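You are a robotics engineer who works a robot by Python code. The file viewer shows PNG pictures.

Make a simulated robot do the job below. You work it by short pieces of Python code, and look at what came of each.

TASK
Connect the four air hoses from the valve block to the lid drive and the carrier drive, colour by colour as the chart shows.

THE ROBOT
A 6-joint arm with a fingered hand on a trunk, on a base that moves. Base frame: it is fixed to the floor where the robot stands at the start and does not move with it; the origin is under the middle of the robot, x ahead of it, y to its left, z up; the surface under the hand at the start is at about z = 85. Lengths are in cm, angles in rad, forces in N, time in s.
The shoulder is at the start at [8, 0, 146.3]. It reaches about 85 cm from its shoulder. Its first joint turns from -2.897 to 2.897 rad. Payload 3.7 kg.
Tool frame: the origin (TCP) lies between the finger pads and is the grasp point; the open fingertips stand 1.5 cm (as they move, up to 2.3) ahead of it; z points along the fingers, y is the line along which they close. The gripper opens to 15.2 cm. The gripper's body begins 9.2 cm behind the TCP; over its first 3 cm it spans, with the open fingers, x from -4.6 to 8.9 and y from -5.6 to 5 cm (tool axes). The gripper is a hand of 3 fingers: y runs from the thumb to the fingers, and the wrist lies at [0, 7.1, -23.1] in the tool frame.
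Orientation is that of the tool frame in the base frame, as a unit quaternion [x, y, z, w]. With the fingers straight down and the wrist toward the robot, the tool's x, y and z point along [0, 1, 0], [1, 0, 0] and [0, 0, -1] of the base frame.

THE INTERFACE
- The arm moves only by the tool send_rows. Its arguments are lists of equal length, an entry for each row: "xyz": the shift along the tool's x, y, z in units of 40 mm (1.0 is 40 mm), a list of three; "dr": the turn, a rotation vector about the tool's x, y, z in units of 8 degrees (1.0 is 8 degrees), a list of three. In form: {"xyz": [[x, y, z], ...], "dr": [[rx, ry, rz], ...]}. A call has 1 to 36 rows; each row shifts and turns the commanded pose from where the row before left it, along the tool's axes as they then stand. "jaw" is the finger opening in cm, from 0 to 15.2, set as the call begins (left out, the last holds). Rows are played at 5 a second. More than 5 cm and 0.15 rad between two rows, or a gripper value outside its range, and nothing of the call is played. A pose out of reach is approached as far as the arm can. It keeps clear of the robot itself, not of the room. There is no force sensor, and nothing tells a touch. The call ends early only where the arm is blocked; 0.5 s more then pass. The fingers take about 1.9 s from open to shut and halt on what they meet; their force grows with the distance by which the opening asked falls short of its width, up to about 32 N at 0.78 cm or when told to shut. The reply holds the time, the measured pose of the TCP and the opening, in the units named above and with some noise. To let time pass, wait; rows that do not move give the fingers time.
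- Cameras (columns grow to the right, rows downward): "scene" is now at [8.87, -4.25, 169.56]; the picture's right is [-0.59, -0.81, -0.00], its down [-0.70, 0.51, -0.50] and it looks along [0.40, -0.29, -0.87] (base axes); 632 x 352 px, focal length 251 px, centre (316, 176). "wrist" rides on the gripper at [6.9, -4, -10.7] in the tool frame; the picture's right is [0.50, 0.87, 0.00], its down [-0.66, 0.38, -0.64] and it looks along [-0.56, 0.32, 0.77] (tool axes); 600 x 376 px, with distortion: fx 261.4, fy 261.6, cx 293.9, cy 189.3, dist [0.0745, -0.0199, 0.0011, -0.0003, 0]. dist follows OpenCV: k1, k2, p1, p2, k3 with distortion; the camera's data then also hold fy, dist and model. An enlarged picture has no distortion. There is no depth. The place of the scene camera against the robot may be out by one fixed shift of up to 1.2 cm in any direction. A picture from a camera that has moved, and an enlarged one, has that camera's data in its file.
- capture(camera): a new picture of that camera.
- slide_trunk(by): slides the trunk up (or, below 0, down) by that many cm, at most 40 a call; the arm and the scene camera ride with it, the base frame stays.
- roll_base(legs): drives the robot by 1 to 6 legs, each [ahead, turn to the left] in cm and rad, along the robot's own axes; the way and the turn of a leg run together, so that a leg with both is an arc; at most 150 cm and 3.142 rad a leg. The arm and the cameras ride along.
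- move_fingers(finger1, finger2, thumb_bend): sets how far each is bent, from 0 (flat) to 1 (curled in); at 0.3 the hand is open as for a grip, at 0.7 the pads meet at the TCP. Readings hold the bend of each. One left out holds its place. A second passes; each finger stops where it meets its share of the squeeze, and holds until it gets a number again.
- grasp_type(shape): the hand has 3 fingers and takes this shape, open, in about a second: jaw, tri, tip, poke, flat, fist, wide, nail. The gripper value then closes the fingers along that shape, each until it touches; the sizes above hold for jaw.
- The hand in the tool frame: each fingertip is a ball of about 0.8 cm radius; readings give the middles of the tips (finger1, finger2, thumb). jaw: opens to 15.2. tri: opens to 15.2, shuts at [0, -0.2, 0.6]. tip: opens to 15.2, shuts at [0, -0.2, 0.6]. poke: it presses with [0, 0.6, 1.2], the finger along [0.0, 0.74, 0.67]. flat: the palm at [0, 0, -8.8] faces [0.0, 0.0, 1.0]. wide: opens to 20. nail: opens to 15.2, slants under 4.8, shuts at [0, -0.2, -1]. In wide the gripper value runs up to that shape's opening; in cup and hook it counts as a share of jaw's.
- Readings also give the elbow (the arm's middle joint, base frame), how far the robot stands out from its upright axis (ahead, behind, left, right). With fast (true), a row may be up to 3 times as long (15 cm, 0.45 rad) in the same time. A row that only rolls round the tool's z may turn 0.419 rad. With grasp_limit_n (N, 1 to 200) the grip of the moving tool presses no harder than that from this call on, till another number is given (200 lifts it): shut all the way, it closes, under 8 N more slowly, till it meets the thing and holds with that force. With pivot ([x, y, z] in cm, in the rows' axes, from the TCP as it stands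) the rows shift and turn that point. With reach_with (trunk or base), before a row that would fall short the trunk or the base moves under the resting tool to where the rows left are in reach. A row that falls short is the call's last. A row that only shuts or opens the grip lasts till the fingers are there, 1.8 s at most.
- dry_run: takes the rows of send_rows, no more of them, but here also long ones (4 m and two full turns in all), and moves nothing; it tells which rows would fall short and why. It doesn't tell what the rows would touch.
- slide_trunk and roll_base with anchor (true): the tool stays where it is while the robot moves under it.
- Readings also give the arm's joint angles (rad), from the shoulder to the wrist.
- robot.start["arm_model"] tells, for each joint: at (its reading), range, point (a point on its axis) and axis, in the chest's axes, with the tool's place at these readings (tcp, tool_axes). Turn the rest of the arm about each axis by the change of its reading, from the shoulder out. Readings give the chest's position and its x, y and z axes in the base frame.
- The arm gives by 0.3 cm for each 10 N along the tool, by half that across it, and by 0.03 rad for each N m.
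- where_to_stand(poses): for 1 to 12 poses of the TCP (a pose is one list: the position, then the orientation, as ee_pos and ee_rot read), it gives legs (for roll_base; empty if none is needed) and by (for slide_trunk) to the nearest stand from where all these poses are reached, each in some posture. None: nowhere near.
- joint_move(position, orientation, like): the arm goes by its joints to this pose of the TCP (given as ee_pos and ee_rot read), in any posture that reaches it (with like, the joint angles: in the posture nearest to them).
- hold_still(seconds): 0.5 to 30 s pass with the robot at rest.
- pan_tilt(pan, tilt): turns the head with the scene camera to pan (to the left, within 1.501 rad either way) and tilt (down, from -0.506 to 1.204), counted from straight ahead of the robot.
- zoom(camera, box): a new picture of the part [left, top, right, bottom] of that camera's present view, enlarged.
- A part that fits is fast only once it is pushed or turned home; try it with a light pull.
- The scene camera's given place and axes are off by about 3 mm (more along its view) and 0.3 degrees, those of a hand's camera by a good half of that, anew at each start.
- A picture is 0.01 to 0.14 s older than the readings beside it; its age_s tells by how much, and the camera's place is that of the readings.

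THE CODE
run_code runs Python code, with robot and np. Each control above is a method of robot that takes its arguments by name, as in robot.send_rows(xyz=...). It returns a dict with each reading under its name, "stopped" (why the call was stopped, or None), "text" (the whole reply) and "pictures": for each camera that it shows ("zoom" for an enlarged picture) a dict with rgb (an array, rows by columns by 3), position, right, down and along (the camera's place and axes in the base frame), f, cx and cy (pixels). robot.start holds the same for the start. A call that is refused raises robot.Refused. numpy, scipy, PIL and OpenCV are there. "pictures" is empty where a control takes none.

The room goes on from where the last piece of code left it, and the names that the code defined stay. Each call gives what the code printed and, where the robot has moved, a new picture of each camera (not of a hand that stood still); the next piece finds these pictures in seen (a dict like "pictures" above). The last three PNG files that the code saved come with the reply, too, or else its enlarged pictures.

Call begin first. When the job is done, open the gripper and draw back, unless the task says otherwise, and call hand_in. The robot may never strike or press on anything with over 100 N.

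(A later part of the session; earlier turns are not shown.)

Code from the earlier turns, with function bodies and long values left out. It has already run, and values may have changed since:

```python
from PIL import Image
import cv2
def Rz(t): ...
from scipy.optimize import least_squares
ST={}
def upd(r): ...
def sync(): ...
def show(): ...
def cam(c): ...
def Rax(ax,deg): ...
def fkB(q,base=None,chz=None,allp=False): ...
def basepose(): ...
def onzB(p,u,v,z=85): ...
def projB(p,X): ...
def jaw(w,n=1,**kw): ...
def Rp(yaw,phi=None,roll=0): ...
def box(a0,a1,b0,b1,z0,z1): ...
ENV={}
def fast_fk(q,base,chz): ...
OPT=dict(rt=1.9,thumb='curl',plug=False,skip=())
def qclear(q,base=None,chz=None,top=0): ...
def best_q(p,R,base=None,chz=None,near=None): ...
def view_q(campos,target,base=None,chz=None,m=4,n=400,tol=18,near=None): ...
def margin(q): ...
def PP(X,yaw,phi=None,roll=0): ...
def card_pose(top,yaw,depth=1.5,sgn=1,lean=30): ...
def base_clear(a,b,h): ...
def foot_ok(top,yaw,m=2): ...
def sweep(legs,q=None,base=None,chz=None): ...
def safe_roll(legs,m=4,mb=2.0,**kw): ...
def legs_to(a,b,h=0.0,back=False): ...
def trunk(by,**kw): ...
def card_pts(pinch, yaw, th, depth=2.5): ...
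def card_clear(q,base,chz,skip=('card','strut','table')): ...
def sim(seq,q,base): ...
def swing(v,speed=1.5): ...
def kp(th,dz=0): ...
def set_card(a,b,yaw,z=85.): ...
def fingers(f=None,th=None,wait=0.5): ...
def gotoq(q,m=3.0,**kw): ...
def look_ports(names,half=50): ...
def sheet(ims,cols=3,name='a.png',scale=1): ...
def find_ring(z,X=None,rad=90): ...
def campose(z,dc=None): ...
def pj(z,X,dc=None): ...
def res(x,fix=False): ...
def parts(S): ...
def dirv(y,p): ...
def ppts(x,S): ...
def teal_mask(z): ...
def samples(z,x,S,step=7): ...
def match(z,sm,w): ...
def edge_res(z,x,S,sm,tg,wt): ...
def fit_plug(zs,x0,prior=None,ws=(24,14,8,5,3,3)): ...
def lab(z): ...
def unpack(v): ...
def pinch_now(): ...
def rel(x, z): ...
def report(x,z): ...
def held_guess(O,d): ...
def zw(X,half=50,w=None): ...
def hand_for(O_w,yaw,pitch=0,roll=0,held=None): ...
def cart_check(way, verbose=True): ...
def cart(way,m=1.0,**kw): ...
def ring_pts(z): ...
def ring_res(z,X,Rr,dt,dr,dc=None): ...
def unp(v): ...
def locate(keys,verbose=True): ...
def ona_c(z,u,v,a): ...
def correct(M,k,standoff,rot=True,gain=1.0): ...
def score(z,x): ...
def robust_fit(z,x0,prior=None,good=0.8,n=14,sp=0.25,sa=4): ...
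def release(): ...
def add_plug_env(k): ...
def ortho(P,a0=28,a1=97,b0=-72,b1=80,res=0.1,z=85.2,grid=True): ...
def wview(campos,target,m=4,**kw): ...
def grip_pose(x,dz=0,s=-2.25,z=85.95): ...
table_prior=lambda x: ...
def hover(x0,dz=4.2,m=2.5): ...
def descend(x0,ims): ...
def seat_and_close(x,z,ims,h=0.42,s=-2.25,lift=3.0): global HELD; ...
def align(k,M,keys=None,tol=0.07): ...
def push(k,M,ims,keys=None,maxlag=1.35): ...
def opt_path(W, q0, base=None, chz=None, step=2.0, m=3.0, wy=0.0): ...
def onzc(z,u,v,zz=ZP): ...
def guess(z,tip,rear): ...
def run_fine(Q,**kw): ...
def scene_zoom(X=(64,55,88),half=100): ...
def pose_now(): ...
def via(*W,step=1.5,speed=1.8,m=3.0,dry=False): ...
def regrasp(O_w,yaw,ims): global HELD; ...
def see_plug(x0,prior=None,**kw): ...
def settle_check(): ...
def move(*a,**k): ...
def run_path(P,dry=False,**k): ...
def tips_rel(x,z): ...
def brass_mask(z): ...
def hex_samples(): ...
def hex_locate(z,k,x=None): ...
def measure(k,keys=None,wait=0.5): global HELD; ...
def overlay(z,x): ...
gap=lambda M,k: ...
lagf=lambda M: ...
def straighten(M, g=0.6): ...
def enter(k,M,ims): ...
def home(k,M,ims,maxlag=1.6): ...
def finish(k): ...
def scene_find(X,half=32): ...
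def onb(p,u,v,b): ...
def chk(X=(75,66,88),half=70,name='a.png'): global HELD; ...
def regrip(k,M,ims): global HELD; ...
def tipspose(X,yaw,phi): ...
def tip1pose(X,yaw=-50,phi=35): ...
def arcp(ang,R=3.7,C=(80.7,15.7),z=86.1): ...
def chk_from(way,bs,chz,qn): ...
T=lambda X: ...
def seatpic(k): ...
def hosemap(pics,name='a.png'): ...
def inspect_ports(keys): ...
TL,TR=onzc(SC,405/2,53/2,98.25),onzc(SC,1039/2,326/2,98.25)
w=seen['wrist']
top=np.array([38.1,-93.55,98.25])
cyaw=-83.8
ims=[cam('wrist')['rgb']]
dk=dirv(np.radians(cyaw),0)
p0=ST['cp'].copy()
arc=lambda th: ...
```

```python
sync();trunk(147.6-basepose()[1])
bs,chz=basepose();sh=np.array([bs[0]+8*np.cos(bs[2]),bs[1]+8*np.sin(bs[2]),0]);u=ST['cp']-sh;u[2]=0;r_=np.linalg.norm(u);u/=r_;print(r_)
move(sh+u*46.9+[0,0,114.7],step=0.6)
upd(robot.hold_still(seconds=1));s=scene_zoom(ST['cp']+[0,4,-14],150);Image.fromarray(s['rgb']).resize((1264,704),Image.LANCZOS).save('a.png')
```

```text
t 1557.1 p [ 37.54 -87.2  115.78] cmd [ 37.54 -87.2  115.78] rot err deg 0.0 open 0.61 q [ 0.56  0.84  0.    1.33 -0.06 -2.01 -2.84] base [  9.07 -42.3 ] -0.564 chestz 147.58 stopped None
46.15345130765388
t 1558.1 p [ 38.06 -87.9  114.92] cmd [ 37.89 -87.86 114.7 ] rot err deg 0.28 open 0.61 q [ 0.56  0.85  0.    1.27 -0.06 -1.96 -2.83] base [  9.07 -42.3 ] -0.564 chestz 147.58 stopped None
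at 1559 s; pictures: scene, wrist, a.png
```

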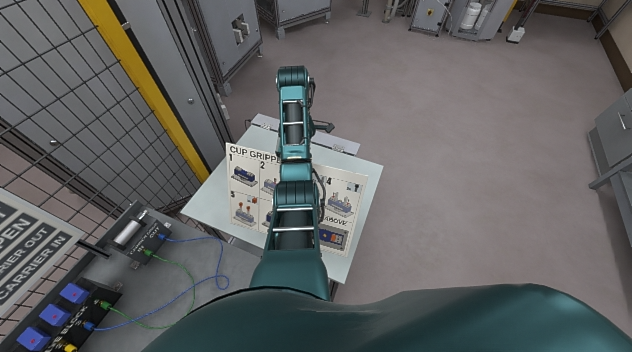

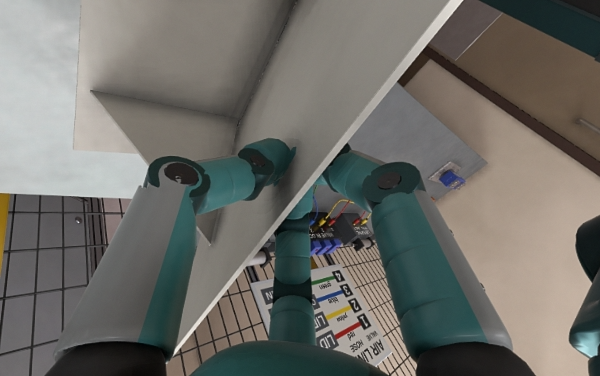

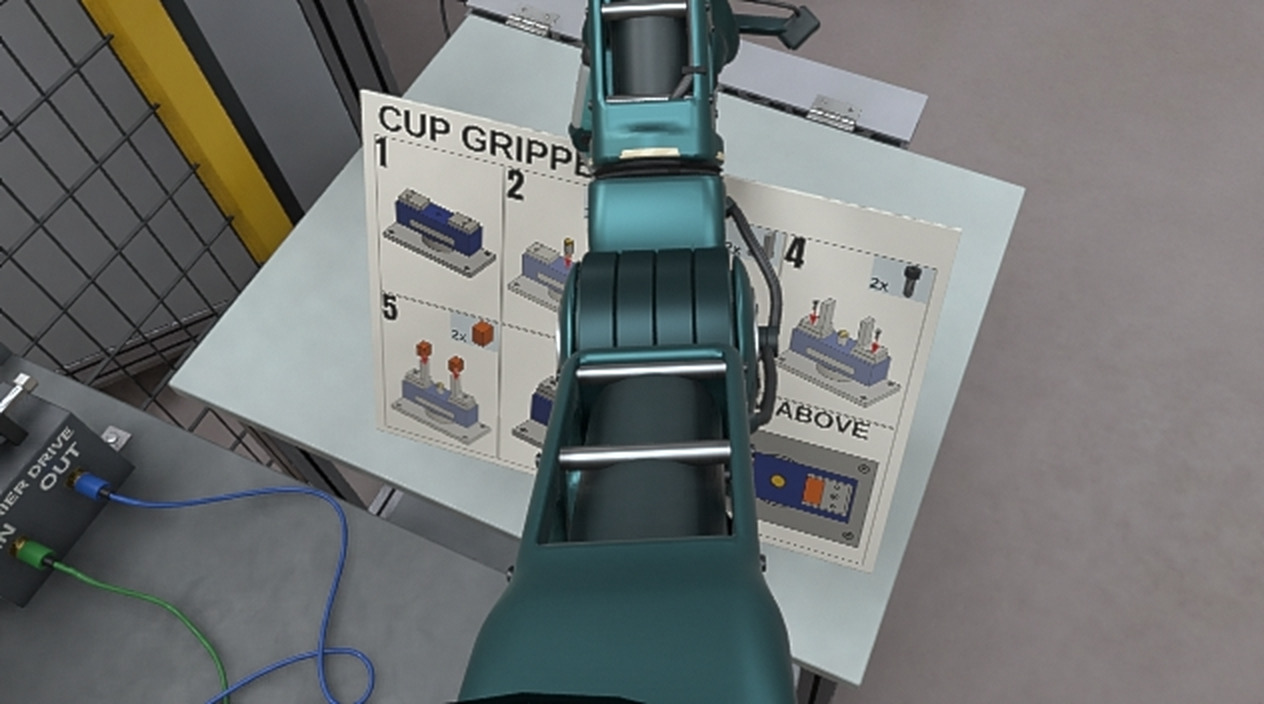

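```python
LOC=np.array([[14.85,21,25.9],[14.85,-21,25.9],[0,21,0],[0,-21,0]])
def fit_card(z,uv,x0,prior=None):
    uv=np.array(uv,float)/2
    def f(v):
        R=Rz(v[3])@Rax('y',-np.degrees(v[4]))@Rax('x',np.degrees(v[5]));P=LOC@R.T+v[:3]
        r=(np.array([projB(z,p) for p in P])-uv).ravel()
        return np.r_[r,prior(v,P)] if prior else r
    s=least_squares(f,x0);v=s.x;R=Rz(v[3])@Rax('y',-np.degrees(v[4]))@Rax('x',np.degrees(v[5]))
    print('front centre',v[:3],'yaw,tilt,roll',np.degrees(v[3:]),'top',R@[14.85,0,25.9]+v[:3],'res',np.abs(s.fun).max());return v,R
v,Rc=fit_card(s,[(361,89),(962,229),(379,430),(872,572)],np.r_[37,-80,88,np.radians(cyaw),0.2,0]);print(ST['p'])
loc=np.vstack([np.linspace([14.85,21,25.9],[14.85,-21,25.9],8),np.linspace([0,21,0],[0,-21,0],8),np.linspace([18.7,21,0],[18.7,-21,0],8)])
CARD_T=((loc@Rc.T+v[:3])-ST['p'])@ST['R']
def sim2(d,sw):
    q=ST['q'].copy();b=list(basepose()[0]);m=(99,)
    for kind,val in (('r',d),('s',sw)):
        for i in range(15):
            if kind=='s': q[0]+=val/15
            else: b[0]+=val/15*np.cos(b[2]);b[1]+=val/15*np.sin(b[2])
            c,P=card_clear(q,b,chz,skip=('card','strut'));m=min(m,c)
    p,R=fast_fk(q,b,chz)[:2];print(d,sw,m,'base',np.round(b,2),'pinch',p,'front',P[8],P[15],'rear',P[16],P[23],'yaw',np.degrees(np.arctan2(*(P[8]-P[15])[1::-1]))-90)
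for d,sw in [(-20.5,-1.46),(-22,-1.46),(-23,-1.47)]: sim2(d,sw)
```

```text
front centre [ 36.45 -76.12  90.9 ] yaw,tilt,roll [-83.52   2.61  -0.4 ] top [ 38.17 -89.67 117.45] res 0.9839963307512676
[ 38.03 -87.88 114.93]
-20.5 -1.46 (6.0, 'table') base [ -8.05 -31.08  -0.57] pinch [ 42.36 -18.01 115.08] front [30.44  2.65 90.85] [ 30.67 -39.34  91.19] rear [49.11  2.77 91.75] [ 49.35 -39.23  92.08] yaw 0.31637115839255614
-22 -1.46 (6.0, 'table') base [ -9.32 -30.28  -0.57] pinch [ 41.09 -17.2  115.08] front [29.17  3.46 90.85] [ 29.4  -38.54  91.19] rear [47.85  3.57 91.75] [ 48.08 -38.43  92.08] yaw 0.31637115839255614
-23 -1.47 (6.0, 'table') base [-10.16 -29.74  -0.57] pinch [ 40.07 -16.23 115.08] front [27.94  4.31 90.85] [ 28.6  -37.68  91.19] rear [46.62  4.61 91.75] [ 47.27 -37.39  92.08] yaw 0.889328953523389
at 1559 s; pictures: none, as the robot has not moved
```

```python
sim2(-14,-1.46)
OPT['skip']=('card','strut')
safe_roll([[-14,0]])
swing(-0.75,speed=1.8);ims=[cam('wrist')['rgb']]
upd(robot.pan_tilt(pan=0.85,tilt=0.95))
swing(-0.71,speed=1.8)
upd(robot.hold_still(seconds=1));s=scene_zoom(ST['cp']+[-4,0,-14],170);Image.fromarray(s['rgb']).resize((1264,704),Image.LANCZOS).save('a.png')
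```

```text
-14 -1.46 (4.7, 'p_v3') base [ -2.56 -34.56  -0.57] pinch [ 47.85 -21.49 115.08] front [35.92 -0.83 90.85] [ 36.16 -42.83  91.19] rear [54.6  -0.72 91.75] [ 54.83 -42.72  92.08] yaw 0.31637115839255614
sweep ((30.91, 'table', 'th'), 4.3, array([ -2.56, -34.56,  -0.57]))
t 1560.9 p [ 26.12 -80.14 114.91] cmd [ 26.12 -80.14 114.91] rot err deg 0.0 open 0.61 q [ 0.56  0.85  0.    1.27 -0.06 -1.96 -2.83] base [ -2.53 -34.52] -0.561 chestz 147.5 stopped None
chest ((np.float64(-2.8446705759208886), np.float64(-34.57299884757598), np.float64(-0.5637802656284918)), np.float64(147.5)) stands out [58.0, 26.8, 30.4, 37.8]
t 1565.5 p [ 48.31 -54.14 114.74] cmd [ 48.31 -53.93 114.91] rot err deg 0.29 open 0.61 q [-0.2   0.84  0.    1.28 -0.07 -1.97 -2.83] base [ -2.53 -34.52] -0.561 chestz 147.55 stopped None
t 1571.9 p [ 47.56 -21.52 114.87] cmd [ 47.39 -21.51 114.91] rot err deg 0.28 open 0.61 q [-0.9   0.84  0.    1.29 -0.06 -1.97 -2.83] base [ -2.53 -34.52] -0.561 chestz 147.55 stopped None
at 1573 s; pictures: scene, wrist, a.png
```

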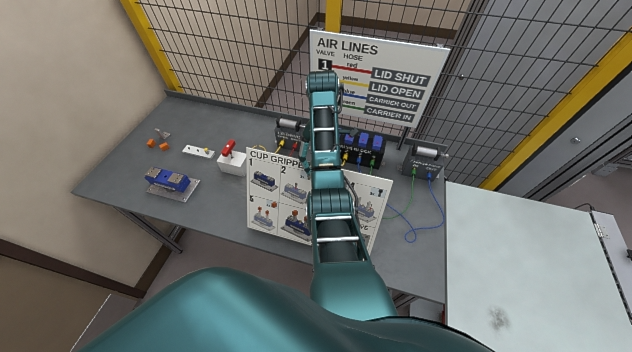

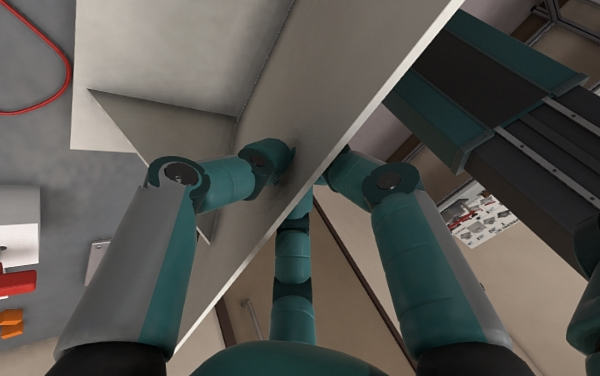

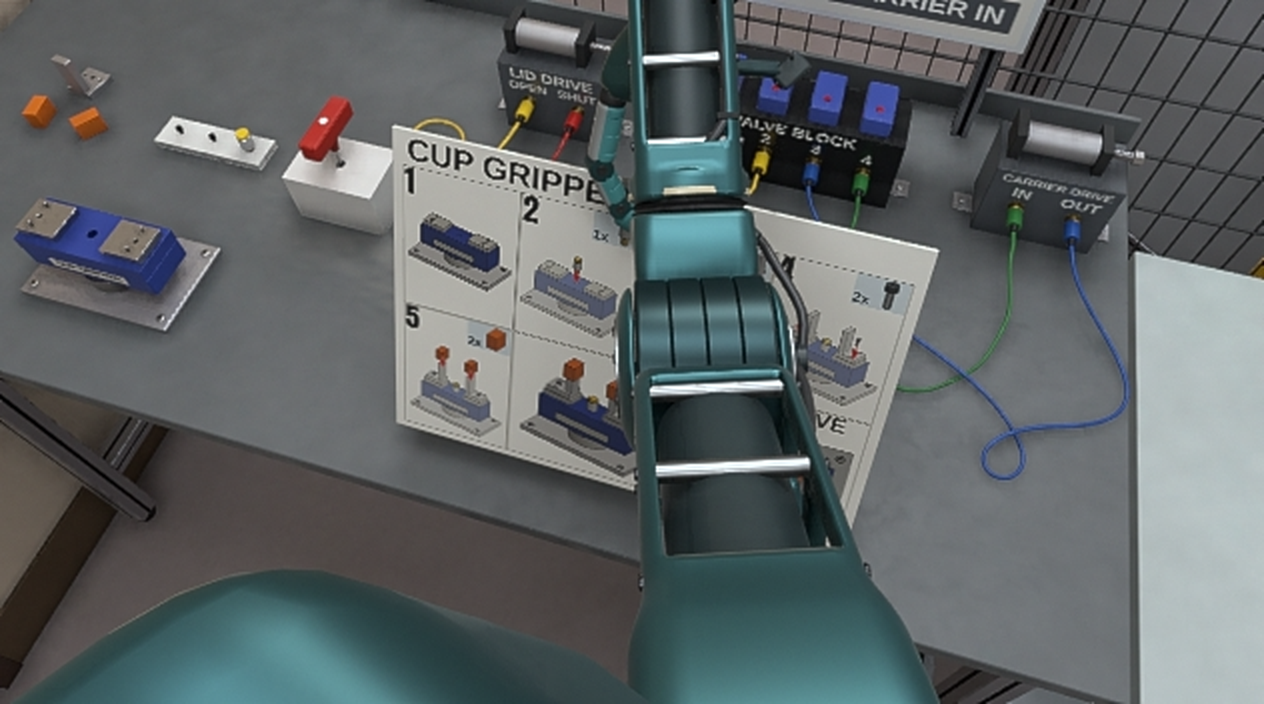

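```python
w=seen['wrist']
def f(v):
    R=Rz(v[3])@Rax('y',-np.degrees(v[4]))@Rax('x',np.degrees(v[5]));T=lambda p:R@np.array(p,float)+v[:3]
    r=[projB(w,T([14.85,21,25.9]))-[174,357],projB(w,T([18.7,21,0.2]))-[71,149]]
    r+=[(projB(s,T(p))-np.array(uv)/2)*0.5 for p,uv in (([14.85,21,25.9],(392,125)),([14.85,-21,25.9],(939,249)),([0,21,0],(397,422)))]
    e=R.T@(ST['p']-T([13.85,0,24.17]));r.append(e*[8,2,4])
    return np.concatenate(r)
so=least_squares(f,np.r_[36,-21.8,91,0,0.08,0]);v=so.x;R=Rz(v[3])@Rax('y',-np.degrees(v[4]))@Rax('x',np.degrees(v[5]))
print(v[:3],np.degrees(v[3:]),so.fun.round(1));print('rear',R@[18.7,21,0]+v[:3],R@[18.7,-21,0]+v[:3])
print('red apex',[onzB(w,*uv,85.05) for uv in [(69,70),(66,58),(66,85)]])
```

```text
[ 36.21 -22.13  89.69] [ 0.35  5.63 -0.99] [-0.5  0.3  0.3  0.5  0.   2.6 -0.7  1.3  2.2 -0.1 -0.6  0.2 -0.8]
rear [54.73 -1.01 91.16] [ 54.92 -43.01  91.89]
red apex [array([54.88, -7.38, 85.05]), array([55.15, -8.73, 85.05]), array([55.11, -5.37, 85.05])]
at 1573 s; pictures: none, as the robot has not moved
```

```python
p0=ST['cp'].copy();d=p0-ST['p']
cart([(np.array([47.0,-21.3,112.2])+d,ST['cR']),(np.array([45.85,-21.1,111])+d,ST['cR'])],m=-1,quiet=True)
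move(np.array([45.85,-21.1,110.2])+d,step=0.4,quiet=True)
move(np.array([47.1,-21.1,109.7])+d,step=0.4,quiet=True)
move(np.array([48.3,-21.1,109.2])+d,step=0.4,quiet=True);show()
ims=[cam('wrist')['rgb']]
jaw(1.5,n=3);jaw(5,n=3);ims.append(cam('wrist')['rgb']);sheet(ims,2)
```

```text
path ok: margin 0.02 (22.65, 'table', 'th') end q [-0.93  0.74  0.    1.33 -0.06 -1.92 -2.81] 5 rows
t 1577.2 p [ 47.99 -21.27 109.55] cmd [ 48.11 -21.09 109.23] rot err deg 0.28 open 0.61 q [-0.9   0.81  0.    1.15 -0.05 -1.8  -2.82] base [ -2.53 -34.52] -0.561 chestz 147.47 stopped None
at 1580 s; pictures: scene, wrist, a.png
```

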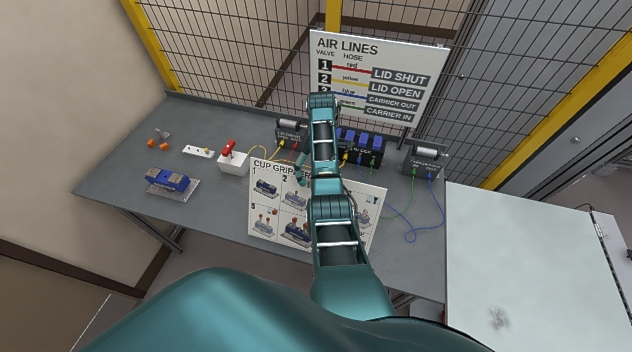

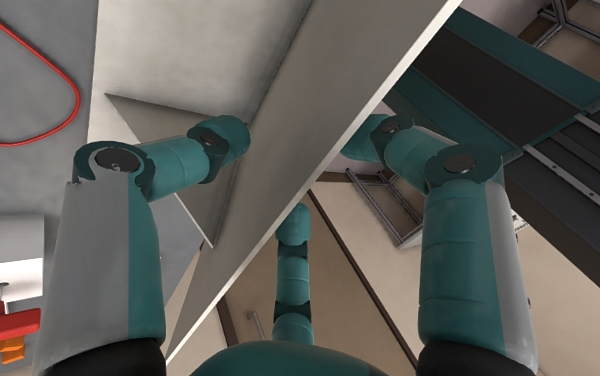

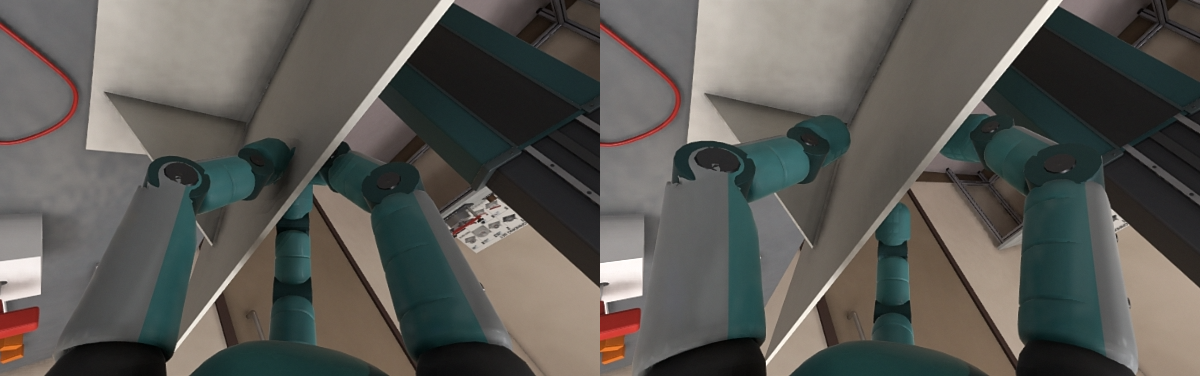

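```python
cart([(ST['cp']-ST['cR'][:,2]*5.5,ST['cR'])],m=-1,quiet=True)
set_card(34.4,-21.6,0,84.85);OPT['skip']=()
print(qclear(ST['q'],top=2))
q=ST['q'].copy();q1=q+[0,0.2,0,0.1,0,0,0];print(fkB(q1)[0],qclear(q1,top=2))
gotoq(q1,m=1,quiet=True)
gotoq([0.1,0.8,0,1.9,0,-1.9,-2.0],m=5,quiet=True)
s=scene_zoom((45,-22,95),150);Image.fromarray(s['rgb']).resize((1264,704),Image.LANCZOS).save('a.png')
```

```text
path ok: margin 0.13 (22.04, 'table', 'th') end q [-0.89  0.95  0.    1.03 -0.05 -1.81 -2.84] 5 rows
[(2.35, 'card', 'f1'), (10.91, 'strut', 'f1')]
[ 57.38 -19.06 126.95] [(15.45, 'card', 'f1'), (22.46, 'chart', 'cam')]
at 1587 s; pictures: scene, wrist, a.png
```

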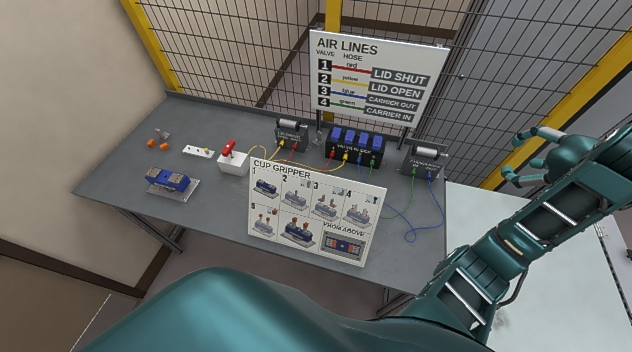

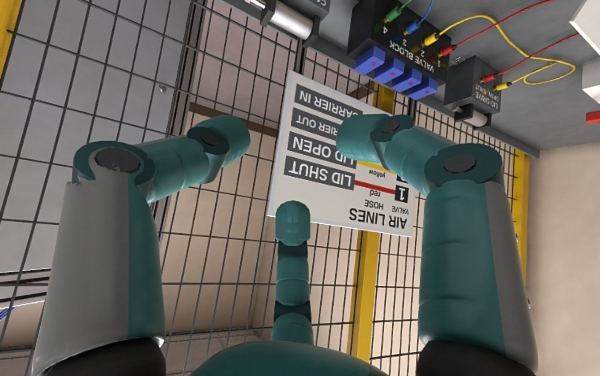

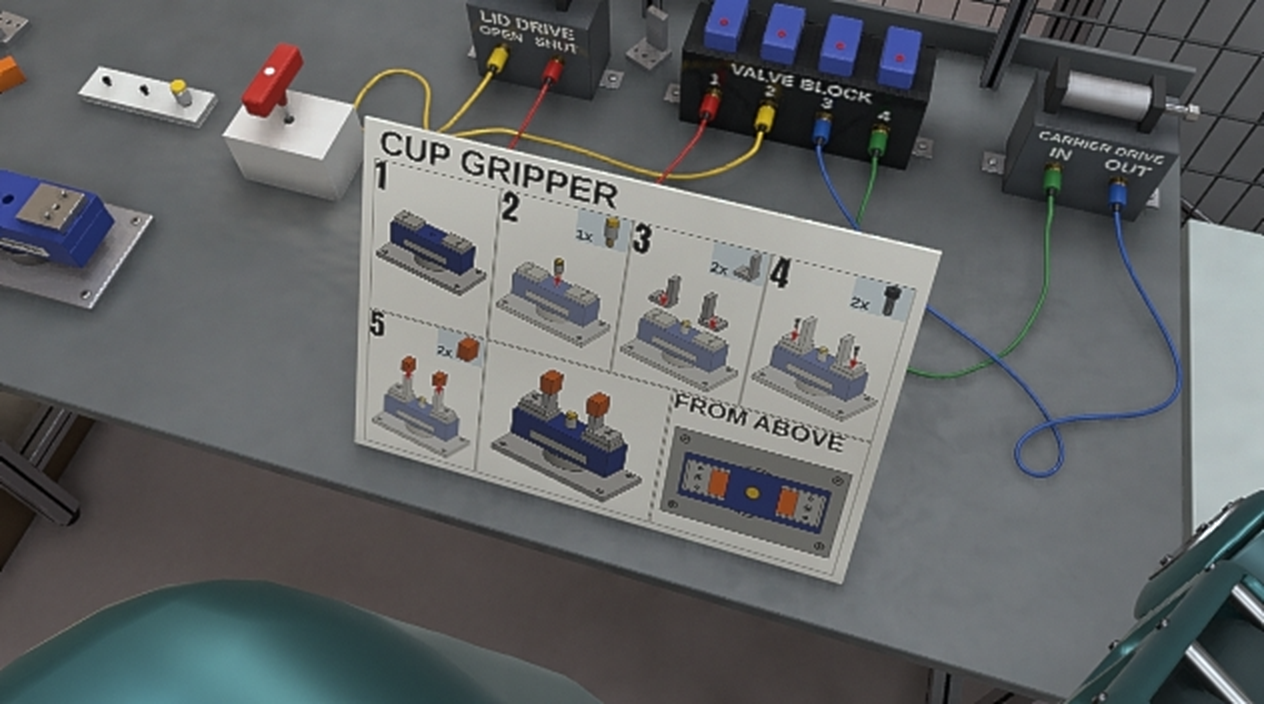

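```python
v,Rc=fit_card(s,[(365,116),(941,252),(355,442),(841,583)],np.r_[34.5,-21.6,85,0,0,0],prior=lambda v,P:np.array([(v[2]-85.0)*5,v[4]*100,v[5]*100]))
set_card(v[0],v[1],np.degrees(v[3]),84.85);CV=v.copy()
fingers(0.42,th=1.0,wait=0.5);tip=np.array(ST['r']['fingertips']);TP=np.array([0,tip[0][1],0.6])
OPT.update(rt=np.hypot(*tip[0][:2]),thumb='curl',plug=False)
def pushpose(af,zt=90.3,phi=48):
    # af: where the card's front edge is when the tips touch it
    R=Rp(0,phi);X=np.array([af+(zt-85.0)*0.577-1.1,CV[1],zt]);return X-R@TP,R
OPT['skip']=('card','strut')
for af in (31,35,40,46.5):
    q=best_q(*pushpose(af));print(af,q,qclear(q,top=3))
OPT['skip']=();print(qclear(best_q(*pushpose(31)),top=3),qclear(best_q(*pushpose(v[0])),top=3))
```

```text
front centre [ 34.89 -21.28  85.47] yaw,tilt,roll [ 0.37 -0.33  0.24] top [ 49.89 -21.29 111.29] res 2.359290874833846
bend [0.42, 0.42, 1.0] [[5.31, 3.18, 0.69], [-5.35, 3.06, 0.53], [-0.04, 2.9, -4.32]]
31 [-1.46 -0.21  0.    1.75 -0.11 -1.45  0.91] [(4.54, 'table', 'f1'), (13.5, 'col', ''), (34.53, 'key', 'f1')]
35 [-1.34 -0.13  0.    1.67 -0.1  -1.44  0.78] [(3.29, 'table', 'th'), (17.5, 'col', ''), (32.02, 'key', 'f1')]
40 [-1.22 -0.02  0.    1.56 -0.09 -1.43  0.66] [(2.59, 'table', 'th'), (22.5, 'col', ''), (28.75, 'p_v2', 'f2')]
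46.5 [-1.1   0.14  0.    1.36 -0.07 -1.38  0.55] [(2.59, 'table', 'th'), (22.25, 'p_v2', 'f2'), (22.62, 'p_v1', 'f1')]
[(3.13, 'card', 'f1'), (4.54, 'table', 'f1'), (7.06, 'strut', 'f1')] [(-0.24, 'card', 'f1'), (3.35, 'table', 'th'), (3.38, 'strut', 'f1')]
at 1589 s; pictures: scene, wrist
```

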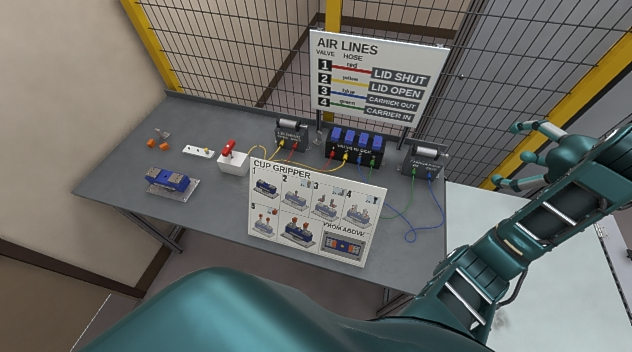

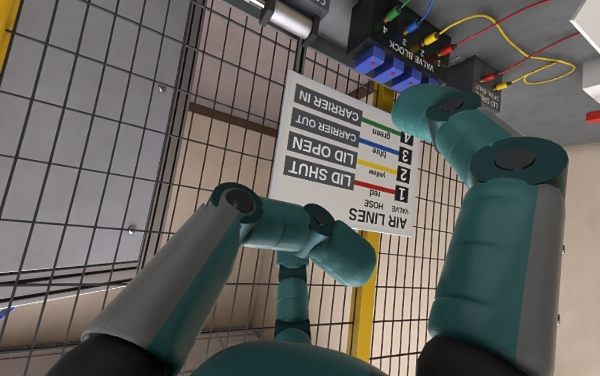

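```python
gotoq(best_q(*pushpose(30.5)),m=3,quiet=True)
move(*pushpose(33.8),step=0.8,quiet=True)
move(*pushpose(40.5),step=0.5,quiet=True);show()
s=scene_zoom((50,-22,95),150);Image.fromarray(s['rgb']).resize((1264,704),Image.LANCZOS).save('a.png')
```

```text
t 1607.4 p [ 39.78 -21.36  88.25] cmd [ 39.88 -21.28  88.34] rot err deg 0.33 open 5.35 q [-1.21 -0.01  0.    1.55 -0.09 -1.43  0.65] base [ -2.53 -34.52] -0.561 chestz 147.53 stopped None
at 1607 s; pictures: scene, wrist, a.png
```

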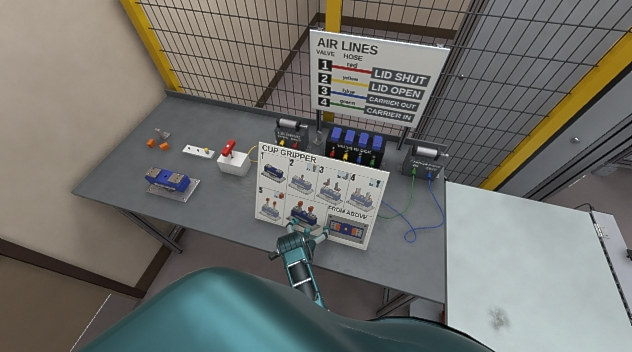

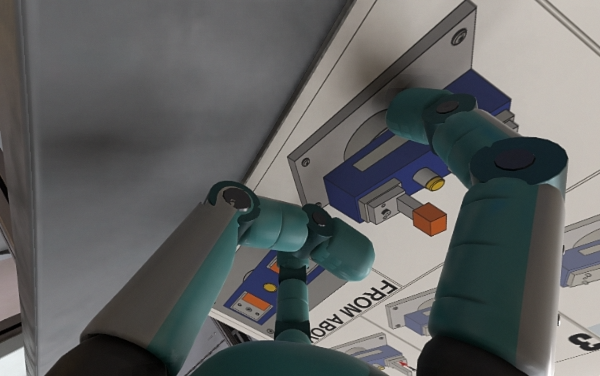

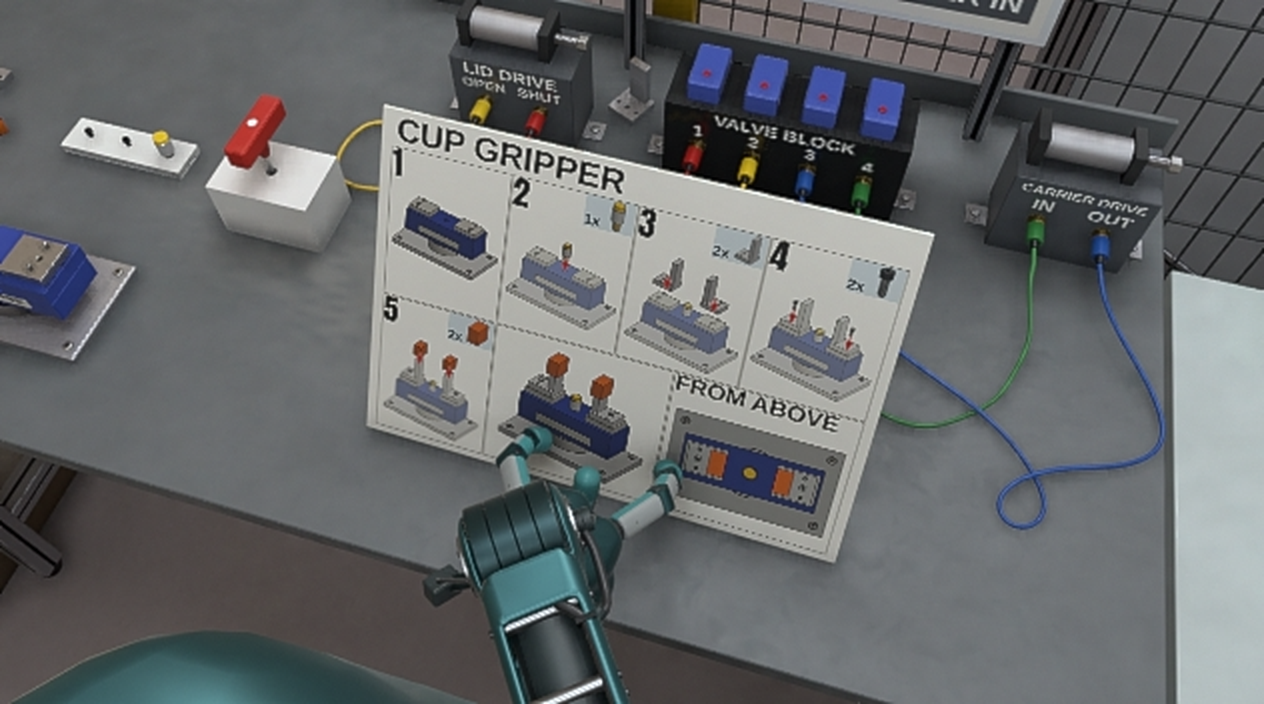

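```python
flat=lambda v,P:np.array([(v[2]-85.0)*5,v[4]*100,v[5]*100])
v,Rc=fit_card(s,[(384,105),(934,234),(366,427),(834,562)],np.r_[40.5,-21.3,85,0,0,0],prior=flat)
rest=46.6-v[0];print('rest',rest);assert 4<rest<8
move(*pushpose(40.5+rest),step=0.5,quiet=True)
move(*pushpose(38),step=1.5,quiet=True)
upd(robot.hold_still(seconds=1.5))
s=scene_zoom((54,-22,95),150);Image.fromarray(s['rgb']).resize((1264,704),Image.LANCZOS).save('a.png')
```

```text
front centre [ 41.17 -21.02  85.46] yaw,tilt,roll [-0.16 -0.42  0.35] top [ 56.21 -21.23 111.24] res 2.2759453505047134
rest 5.427739749511083
at 1613 s; pictures: scene, wrist, a.png
```

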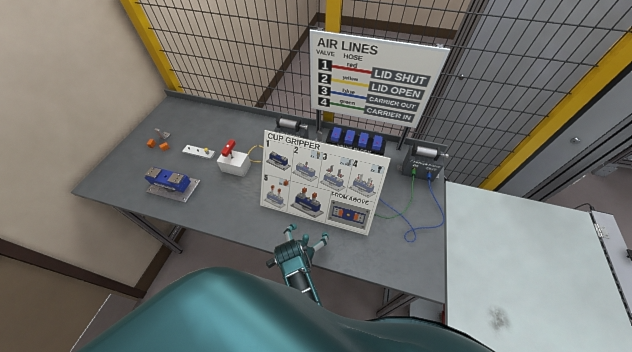

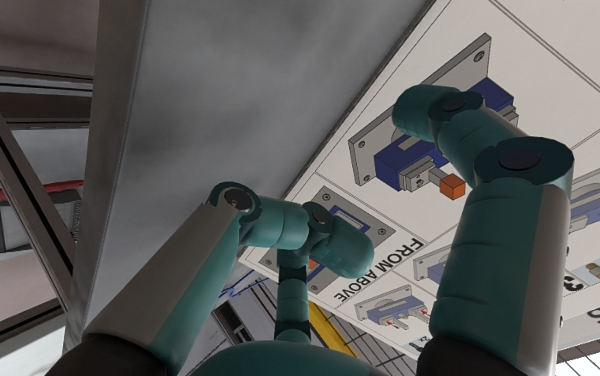

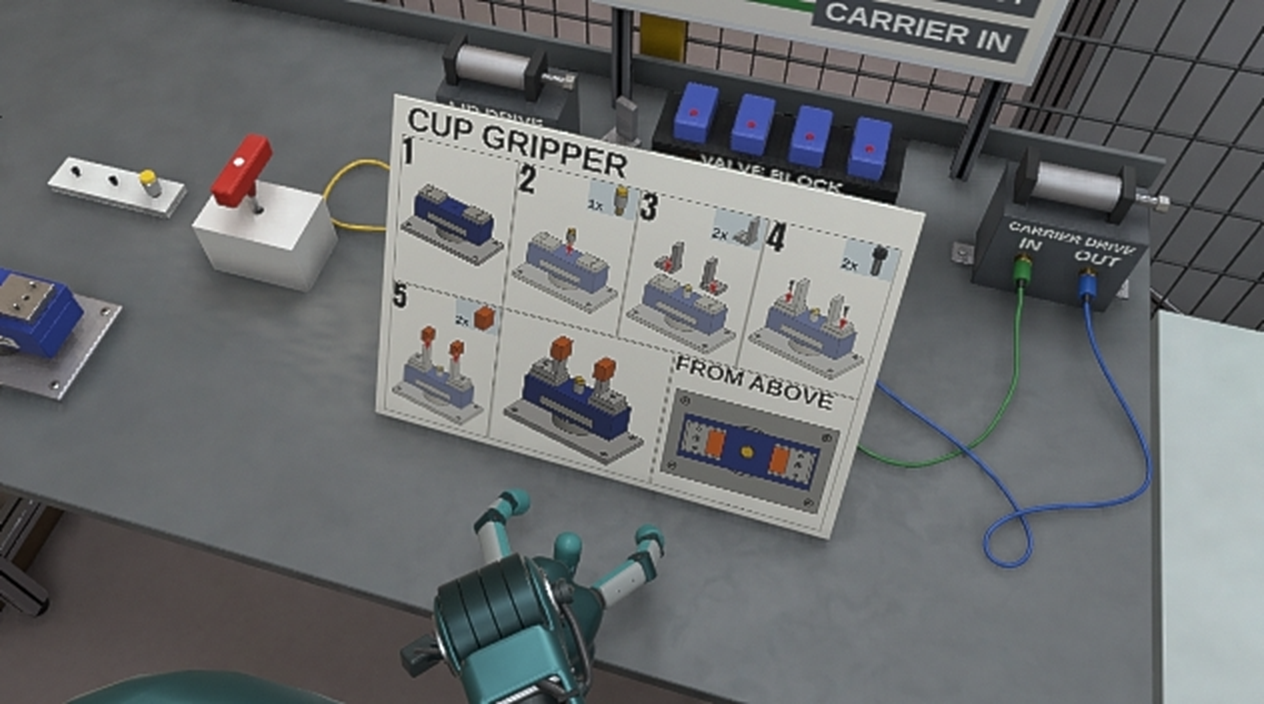

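```python
v,Rc=fit_card(s,[(394,94),(925,213),(375,411),(829,539)],np.r_[46.5,-21.3,85,0,0,0],prior=flat)
set_card(v[0]-0.3,v[1],np.degrees(v[3]),84.85);ENV['foot']=box(v[0]-0.3,v[0]+18.7,v[1]-21,v[1]+21,84.8,85.3)
ENV['gus']=box(v[0]+5,v[0]+17,v[1]-21,v[1]+21,85,98)
s_=robot.start['pictures']['scene'];im=cv2.resize(s_['rgb'],None,fx=2,fy=2,interpolation=cv2.INTER_CUBIC)
P=np.array([projB(s_,p) for p in (LOC@Rc.T+v[:3])[[0,1,3,2]]])*2+0.5
cv2.polylines(im,[P.round().astype(np.int32)],True,(255,0,255),1);Image.fromarray(im).save('a.png')
upd(robot.grasp_type(shape='jaw')) if False else None
for cp in [(66,-54,112),(62,-56,116),(60,-58,108),(64,-30,128)]:
    print(cp,view_q(np.array(cp,float),(70,-22,87),m=5,tol=25,n=600))
```

```text
front centre [ 46.81 -20.67  85.5 ] yaw,tilt,roll [-0.28 -0.21  0.2 ] top [ 61.75 -20.83 111.34] res 2.498670484419847
(66, -54, 112) None
(62, -56, 116) (np.float64(4.2751044149558854), array([-0.04,  0.56,  0.  ,  1.  ,  1.39, -1.26,  1.4 ]), np.float64(5.204694216358314))
(60, -58, 108) (np.float64(5.301103426518163), array([-0.36,  0.76,  0.  ,  0.87, -0.26, -0.91, -2.01]), np.float64(5.5167850202586255))
(64, -30, 128) (np.float64(3.2238491421951196), array([-0.88,  0.73,  0.  ,  1.48, -0.24, -1.48,  2.97]), np.float64(5.365507954510574))
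at 1613 s; pictures: a.png
```

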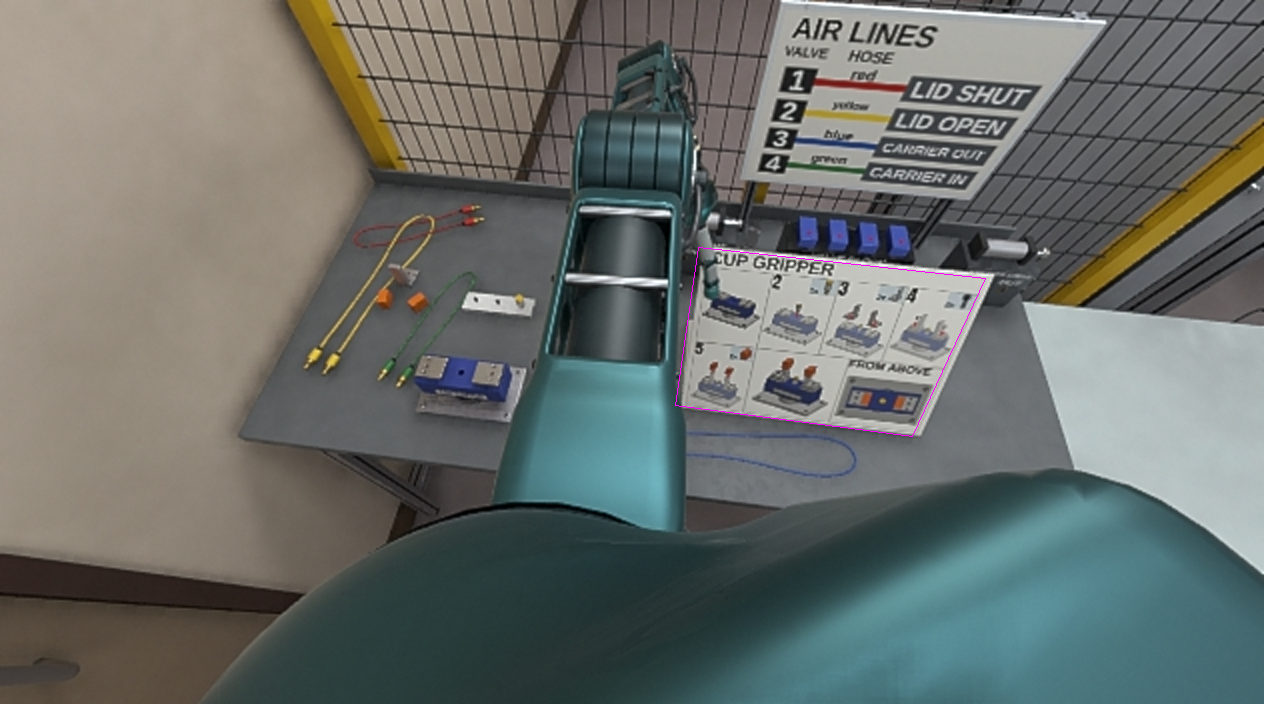

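```python
cart([(ST['cp']+[-6,0,4],ST['cR'])],m=2,quiet=True)
vq=view_q(np.array((62,-56,116.)),(70,-22,87),m=5,tol=25,n=600)
gotoq(vq[1],m=5,quiet=True);upd(robot.hold_still(seconds=0.5));w=cam('wrist')
z=zw([70,-20,87],140,w);Image.fromarray(z['rgb']).resize((1200,752),Image.LANCZOS).save('a.png')
```

```text
path ok: margin 0.37 (3.43, 'table', 'th') end q [-1.43 -0.2   0.    1.89 -0.11 -1.6   0.86] 6 rows
at 1632 s; pictures: scene, wrist, a.png
```

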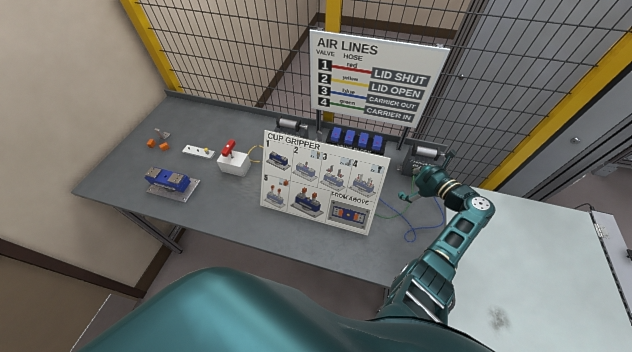

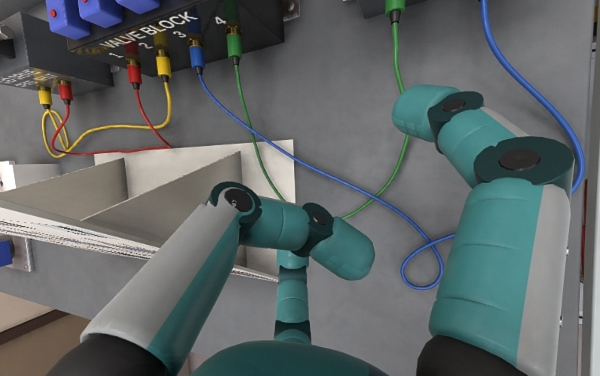

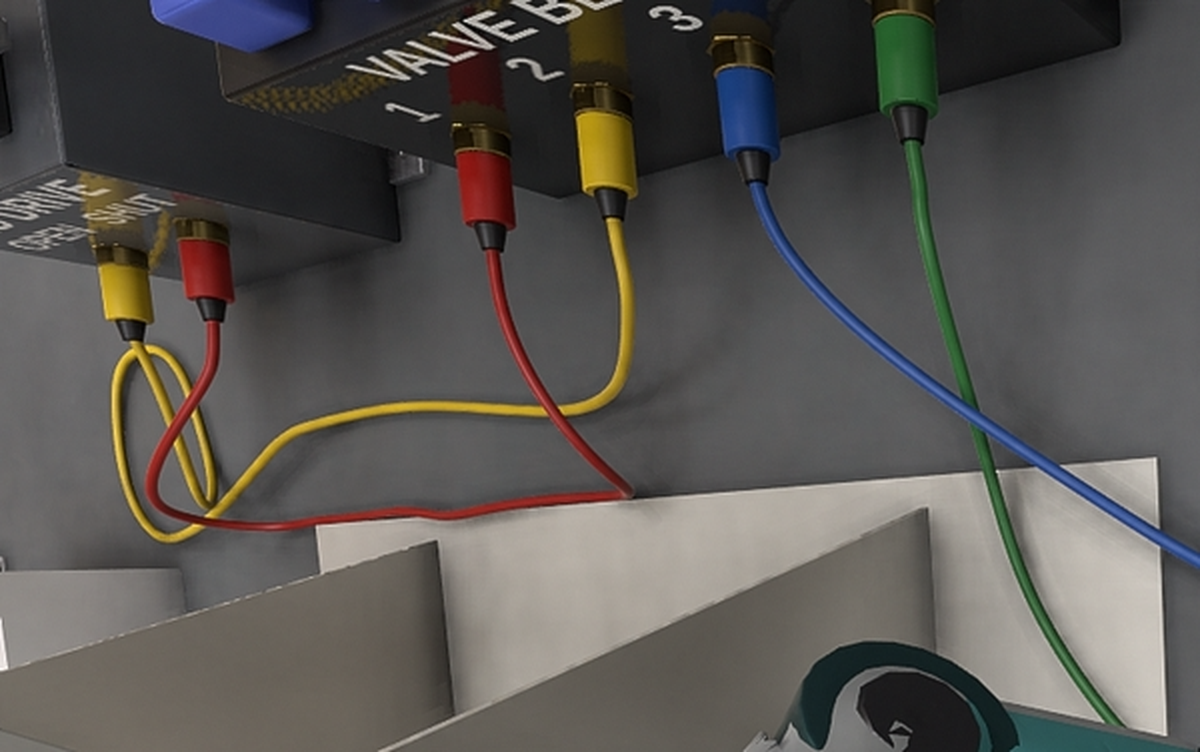

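```python
OPT.update(rt=8.4,thumb='open')
qf=np.array([0.45,0.45,0,2.15,0,-1.9,0.0]);print(fkB(qf)[0],qclear(qf,top=3))
OPT.update(rt=6.2,thumb='curl');gotoq(qf,m=5,quiet=True)
upd(robot.grasp_type(shape='jaw'));jaw(15.2,n=3);upd(robot.hold_still(seconds=3));show()
s0=cam('scene');s1=scene_zoom((56,40,86),100);s2=scene_zoom((64,-22,95),150)
A=ortho([robot.start['pictures']['scene']],33,78,5,75,res=0.11,z=86);B=ortho([s0,s1],33,78,5,75,res=0.11,z=86)
Image.fromarray(np.hstack([A,B])).save('a.png');Image.fromarray(s2['rgb']).resize((1264,704),Image.LANCZOS).save('b.png')
```

```text
[ 33.67 -86.39 127.93] [(31.67, 'table', 'upper'), (38.41, 'strut', 'upper'), (39.03, 'gus', 'upper')]
t 1641.9 p [ 33.77 -86.37 127.87] cmd [ 33.65 -86.39 127.94] rot err deg 0.38 open 15.2 q [ 0.45  0.45  0.    2.15  0.   -1.9   0.  ] base [ -2.53 -34.52] -0.561 chestz 147.44 stopped None
at 1642 s; pictures: scene, wrist, a.png, b.png
```

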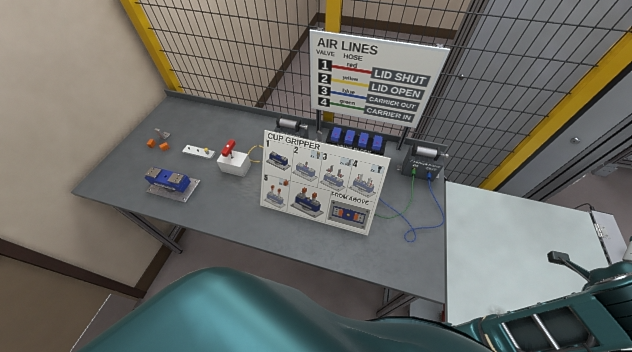

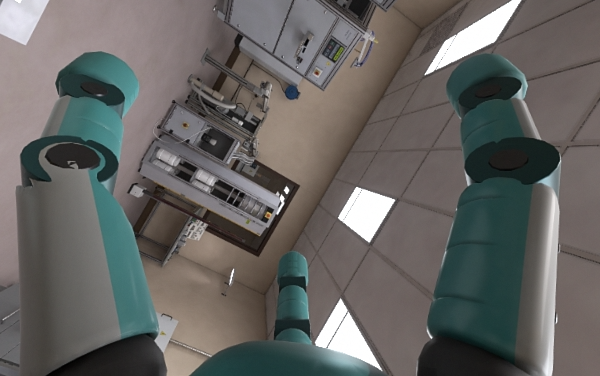

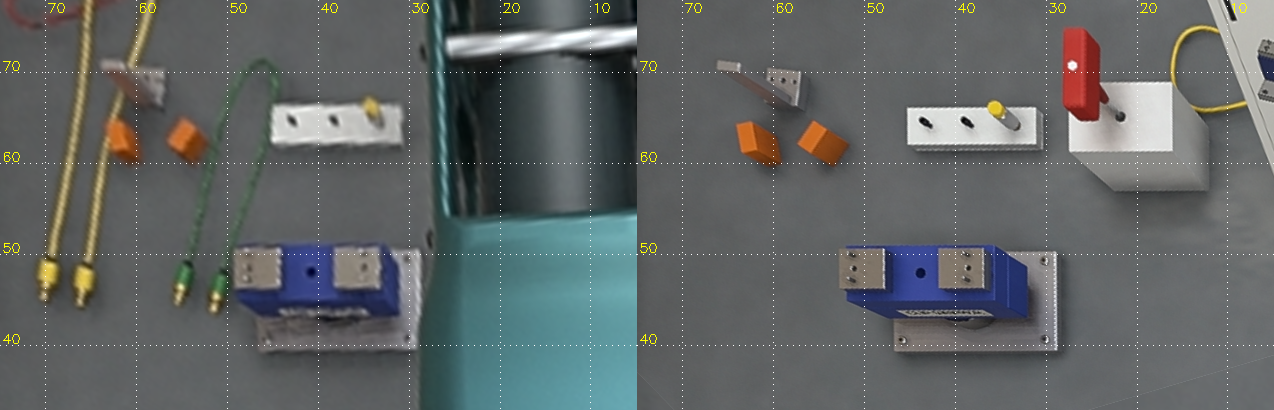

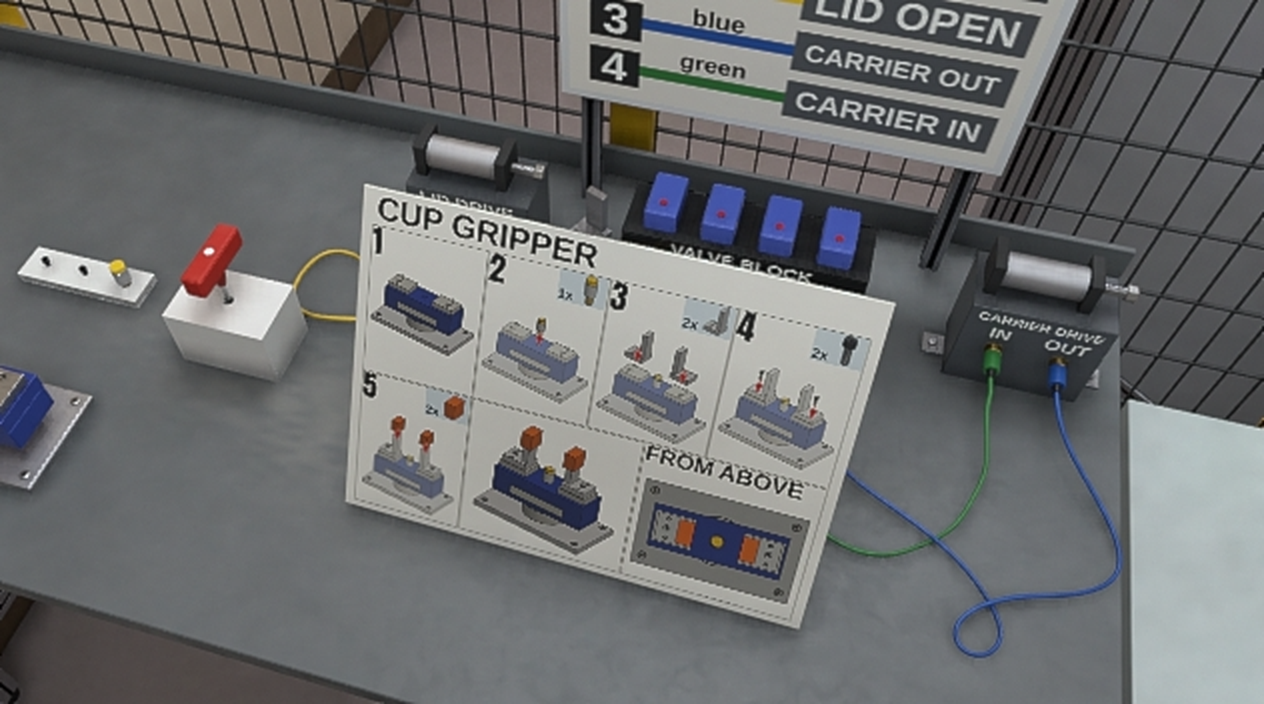

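Request:
hand_in()

```text
Handed in.
```

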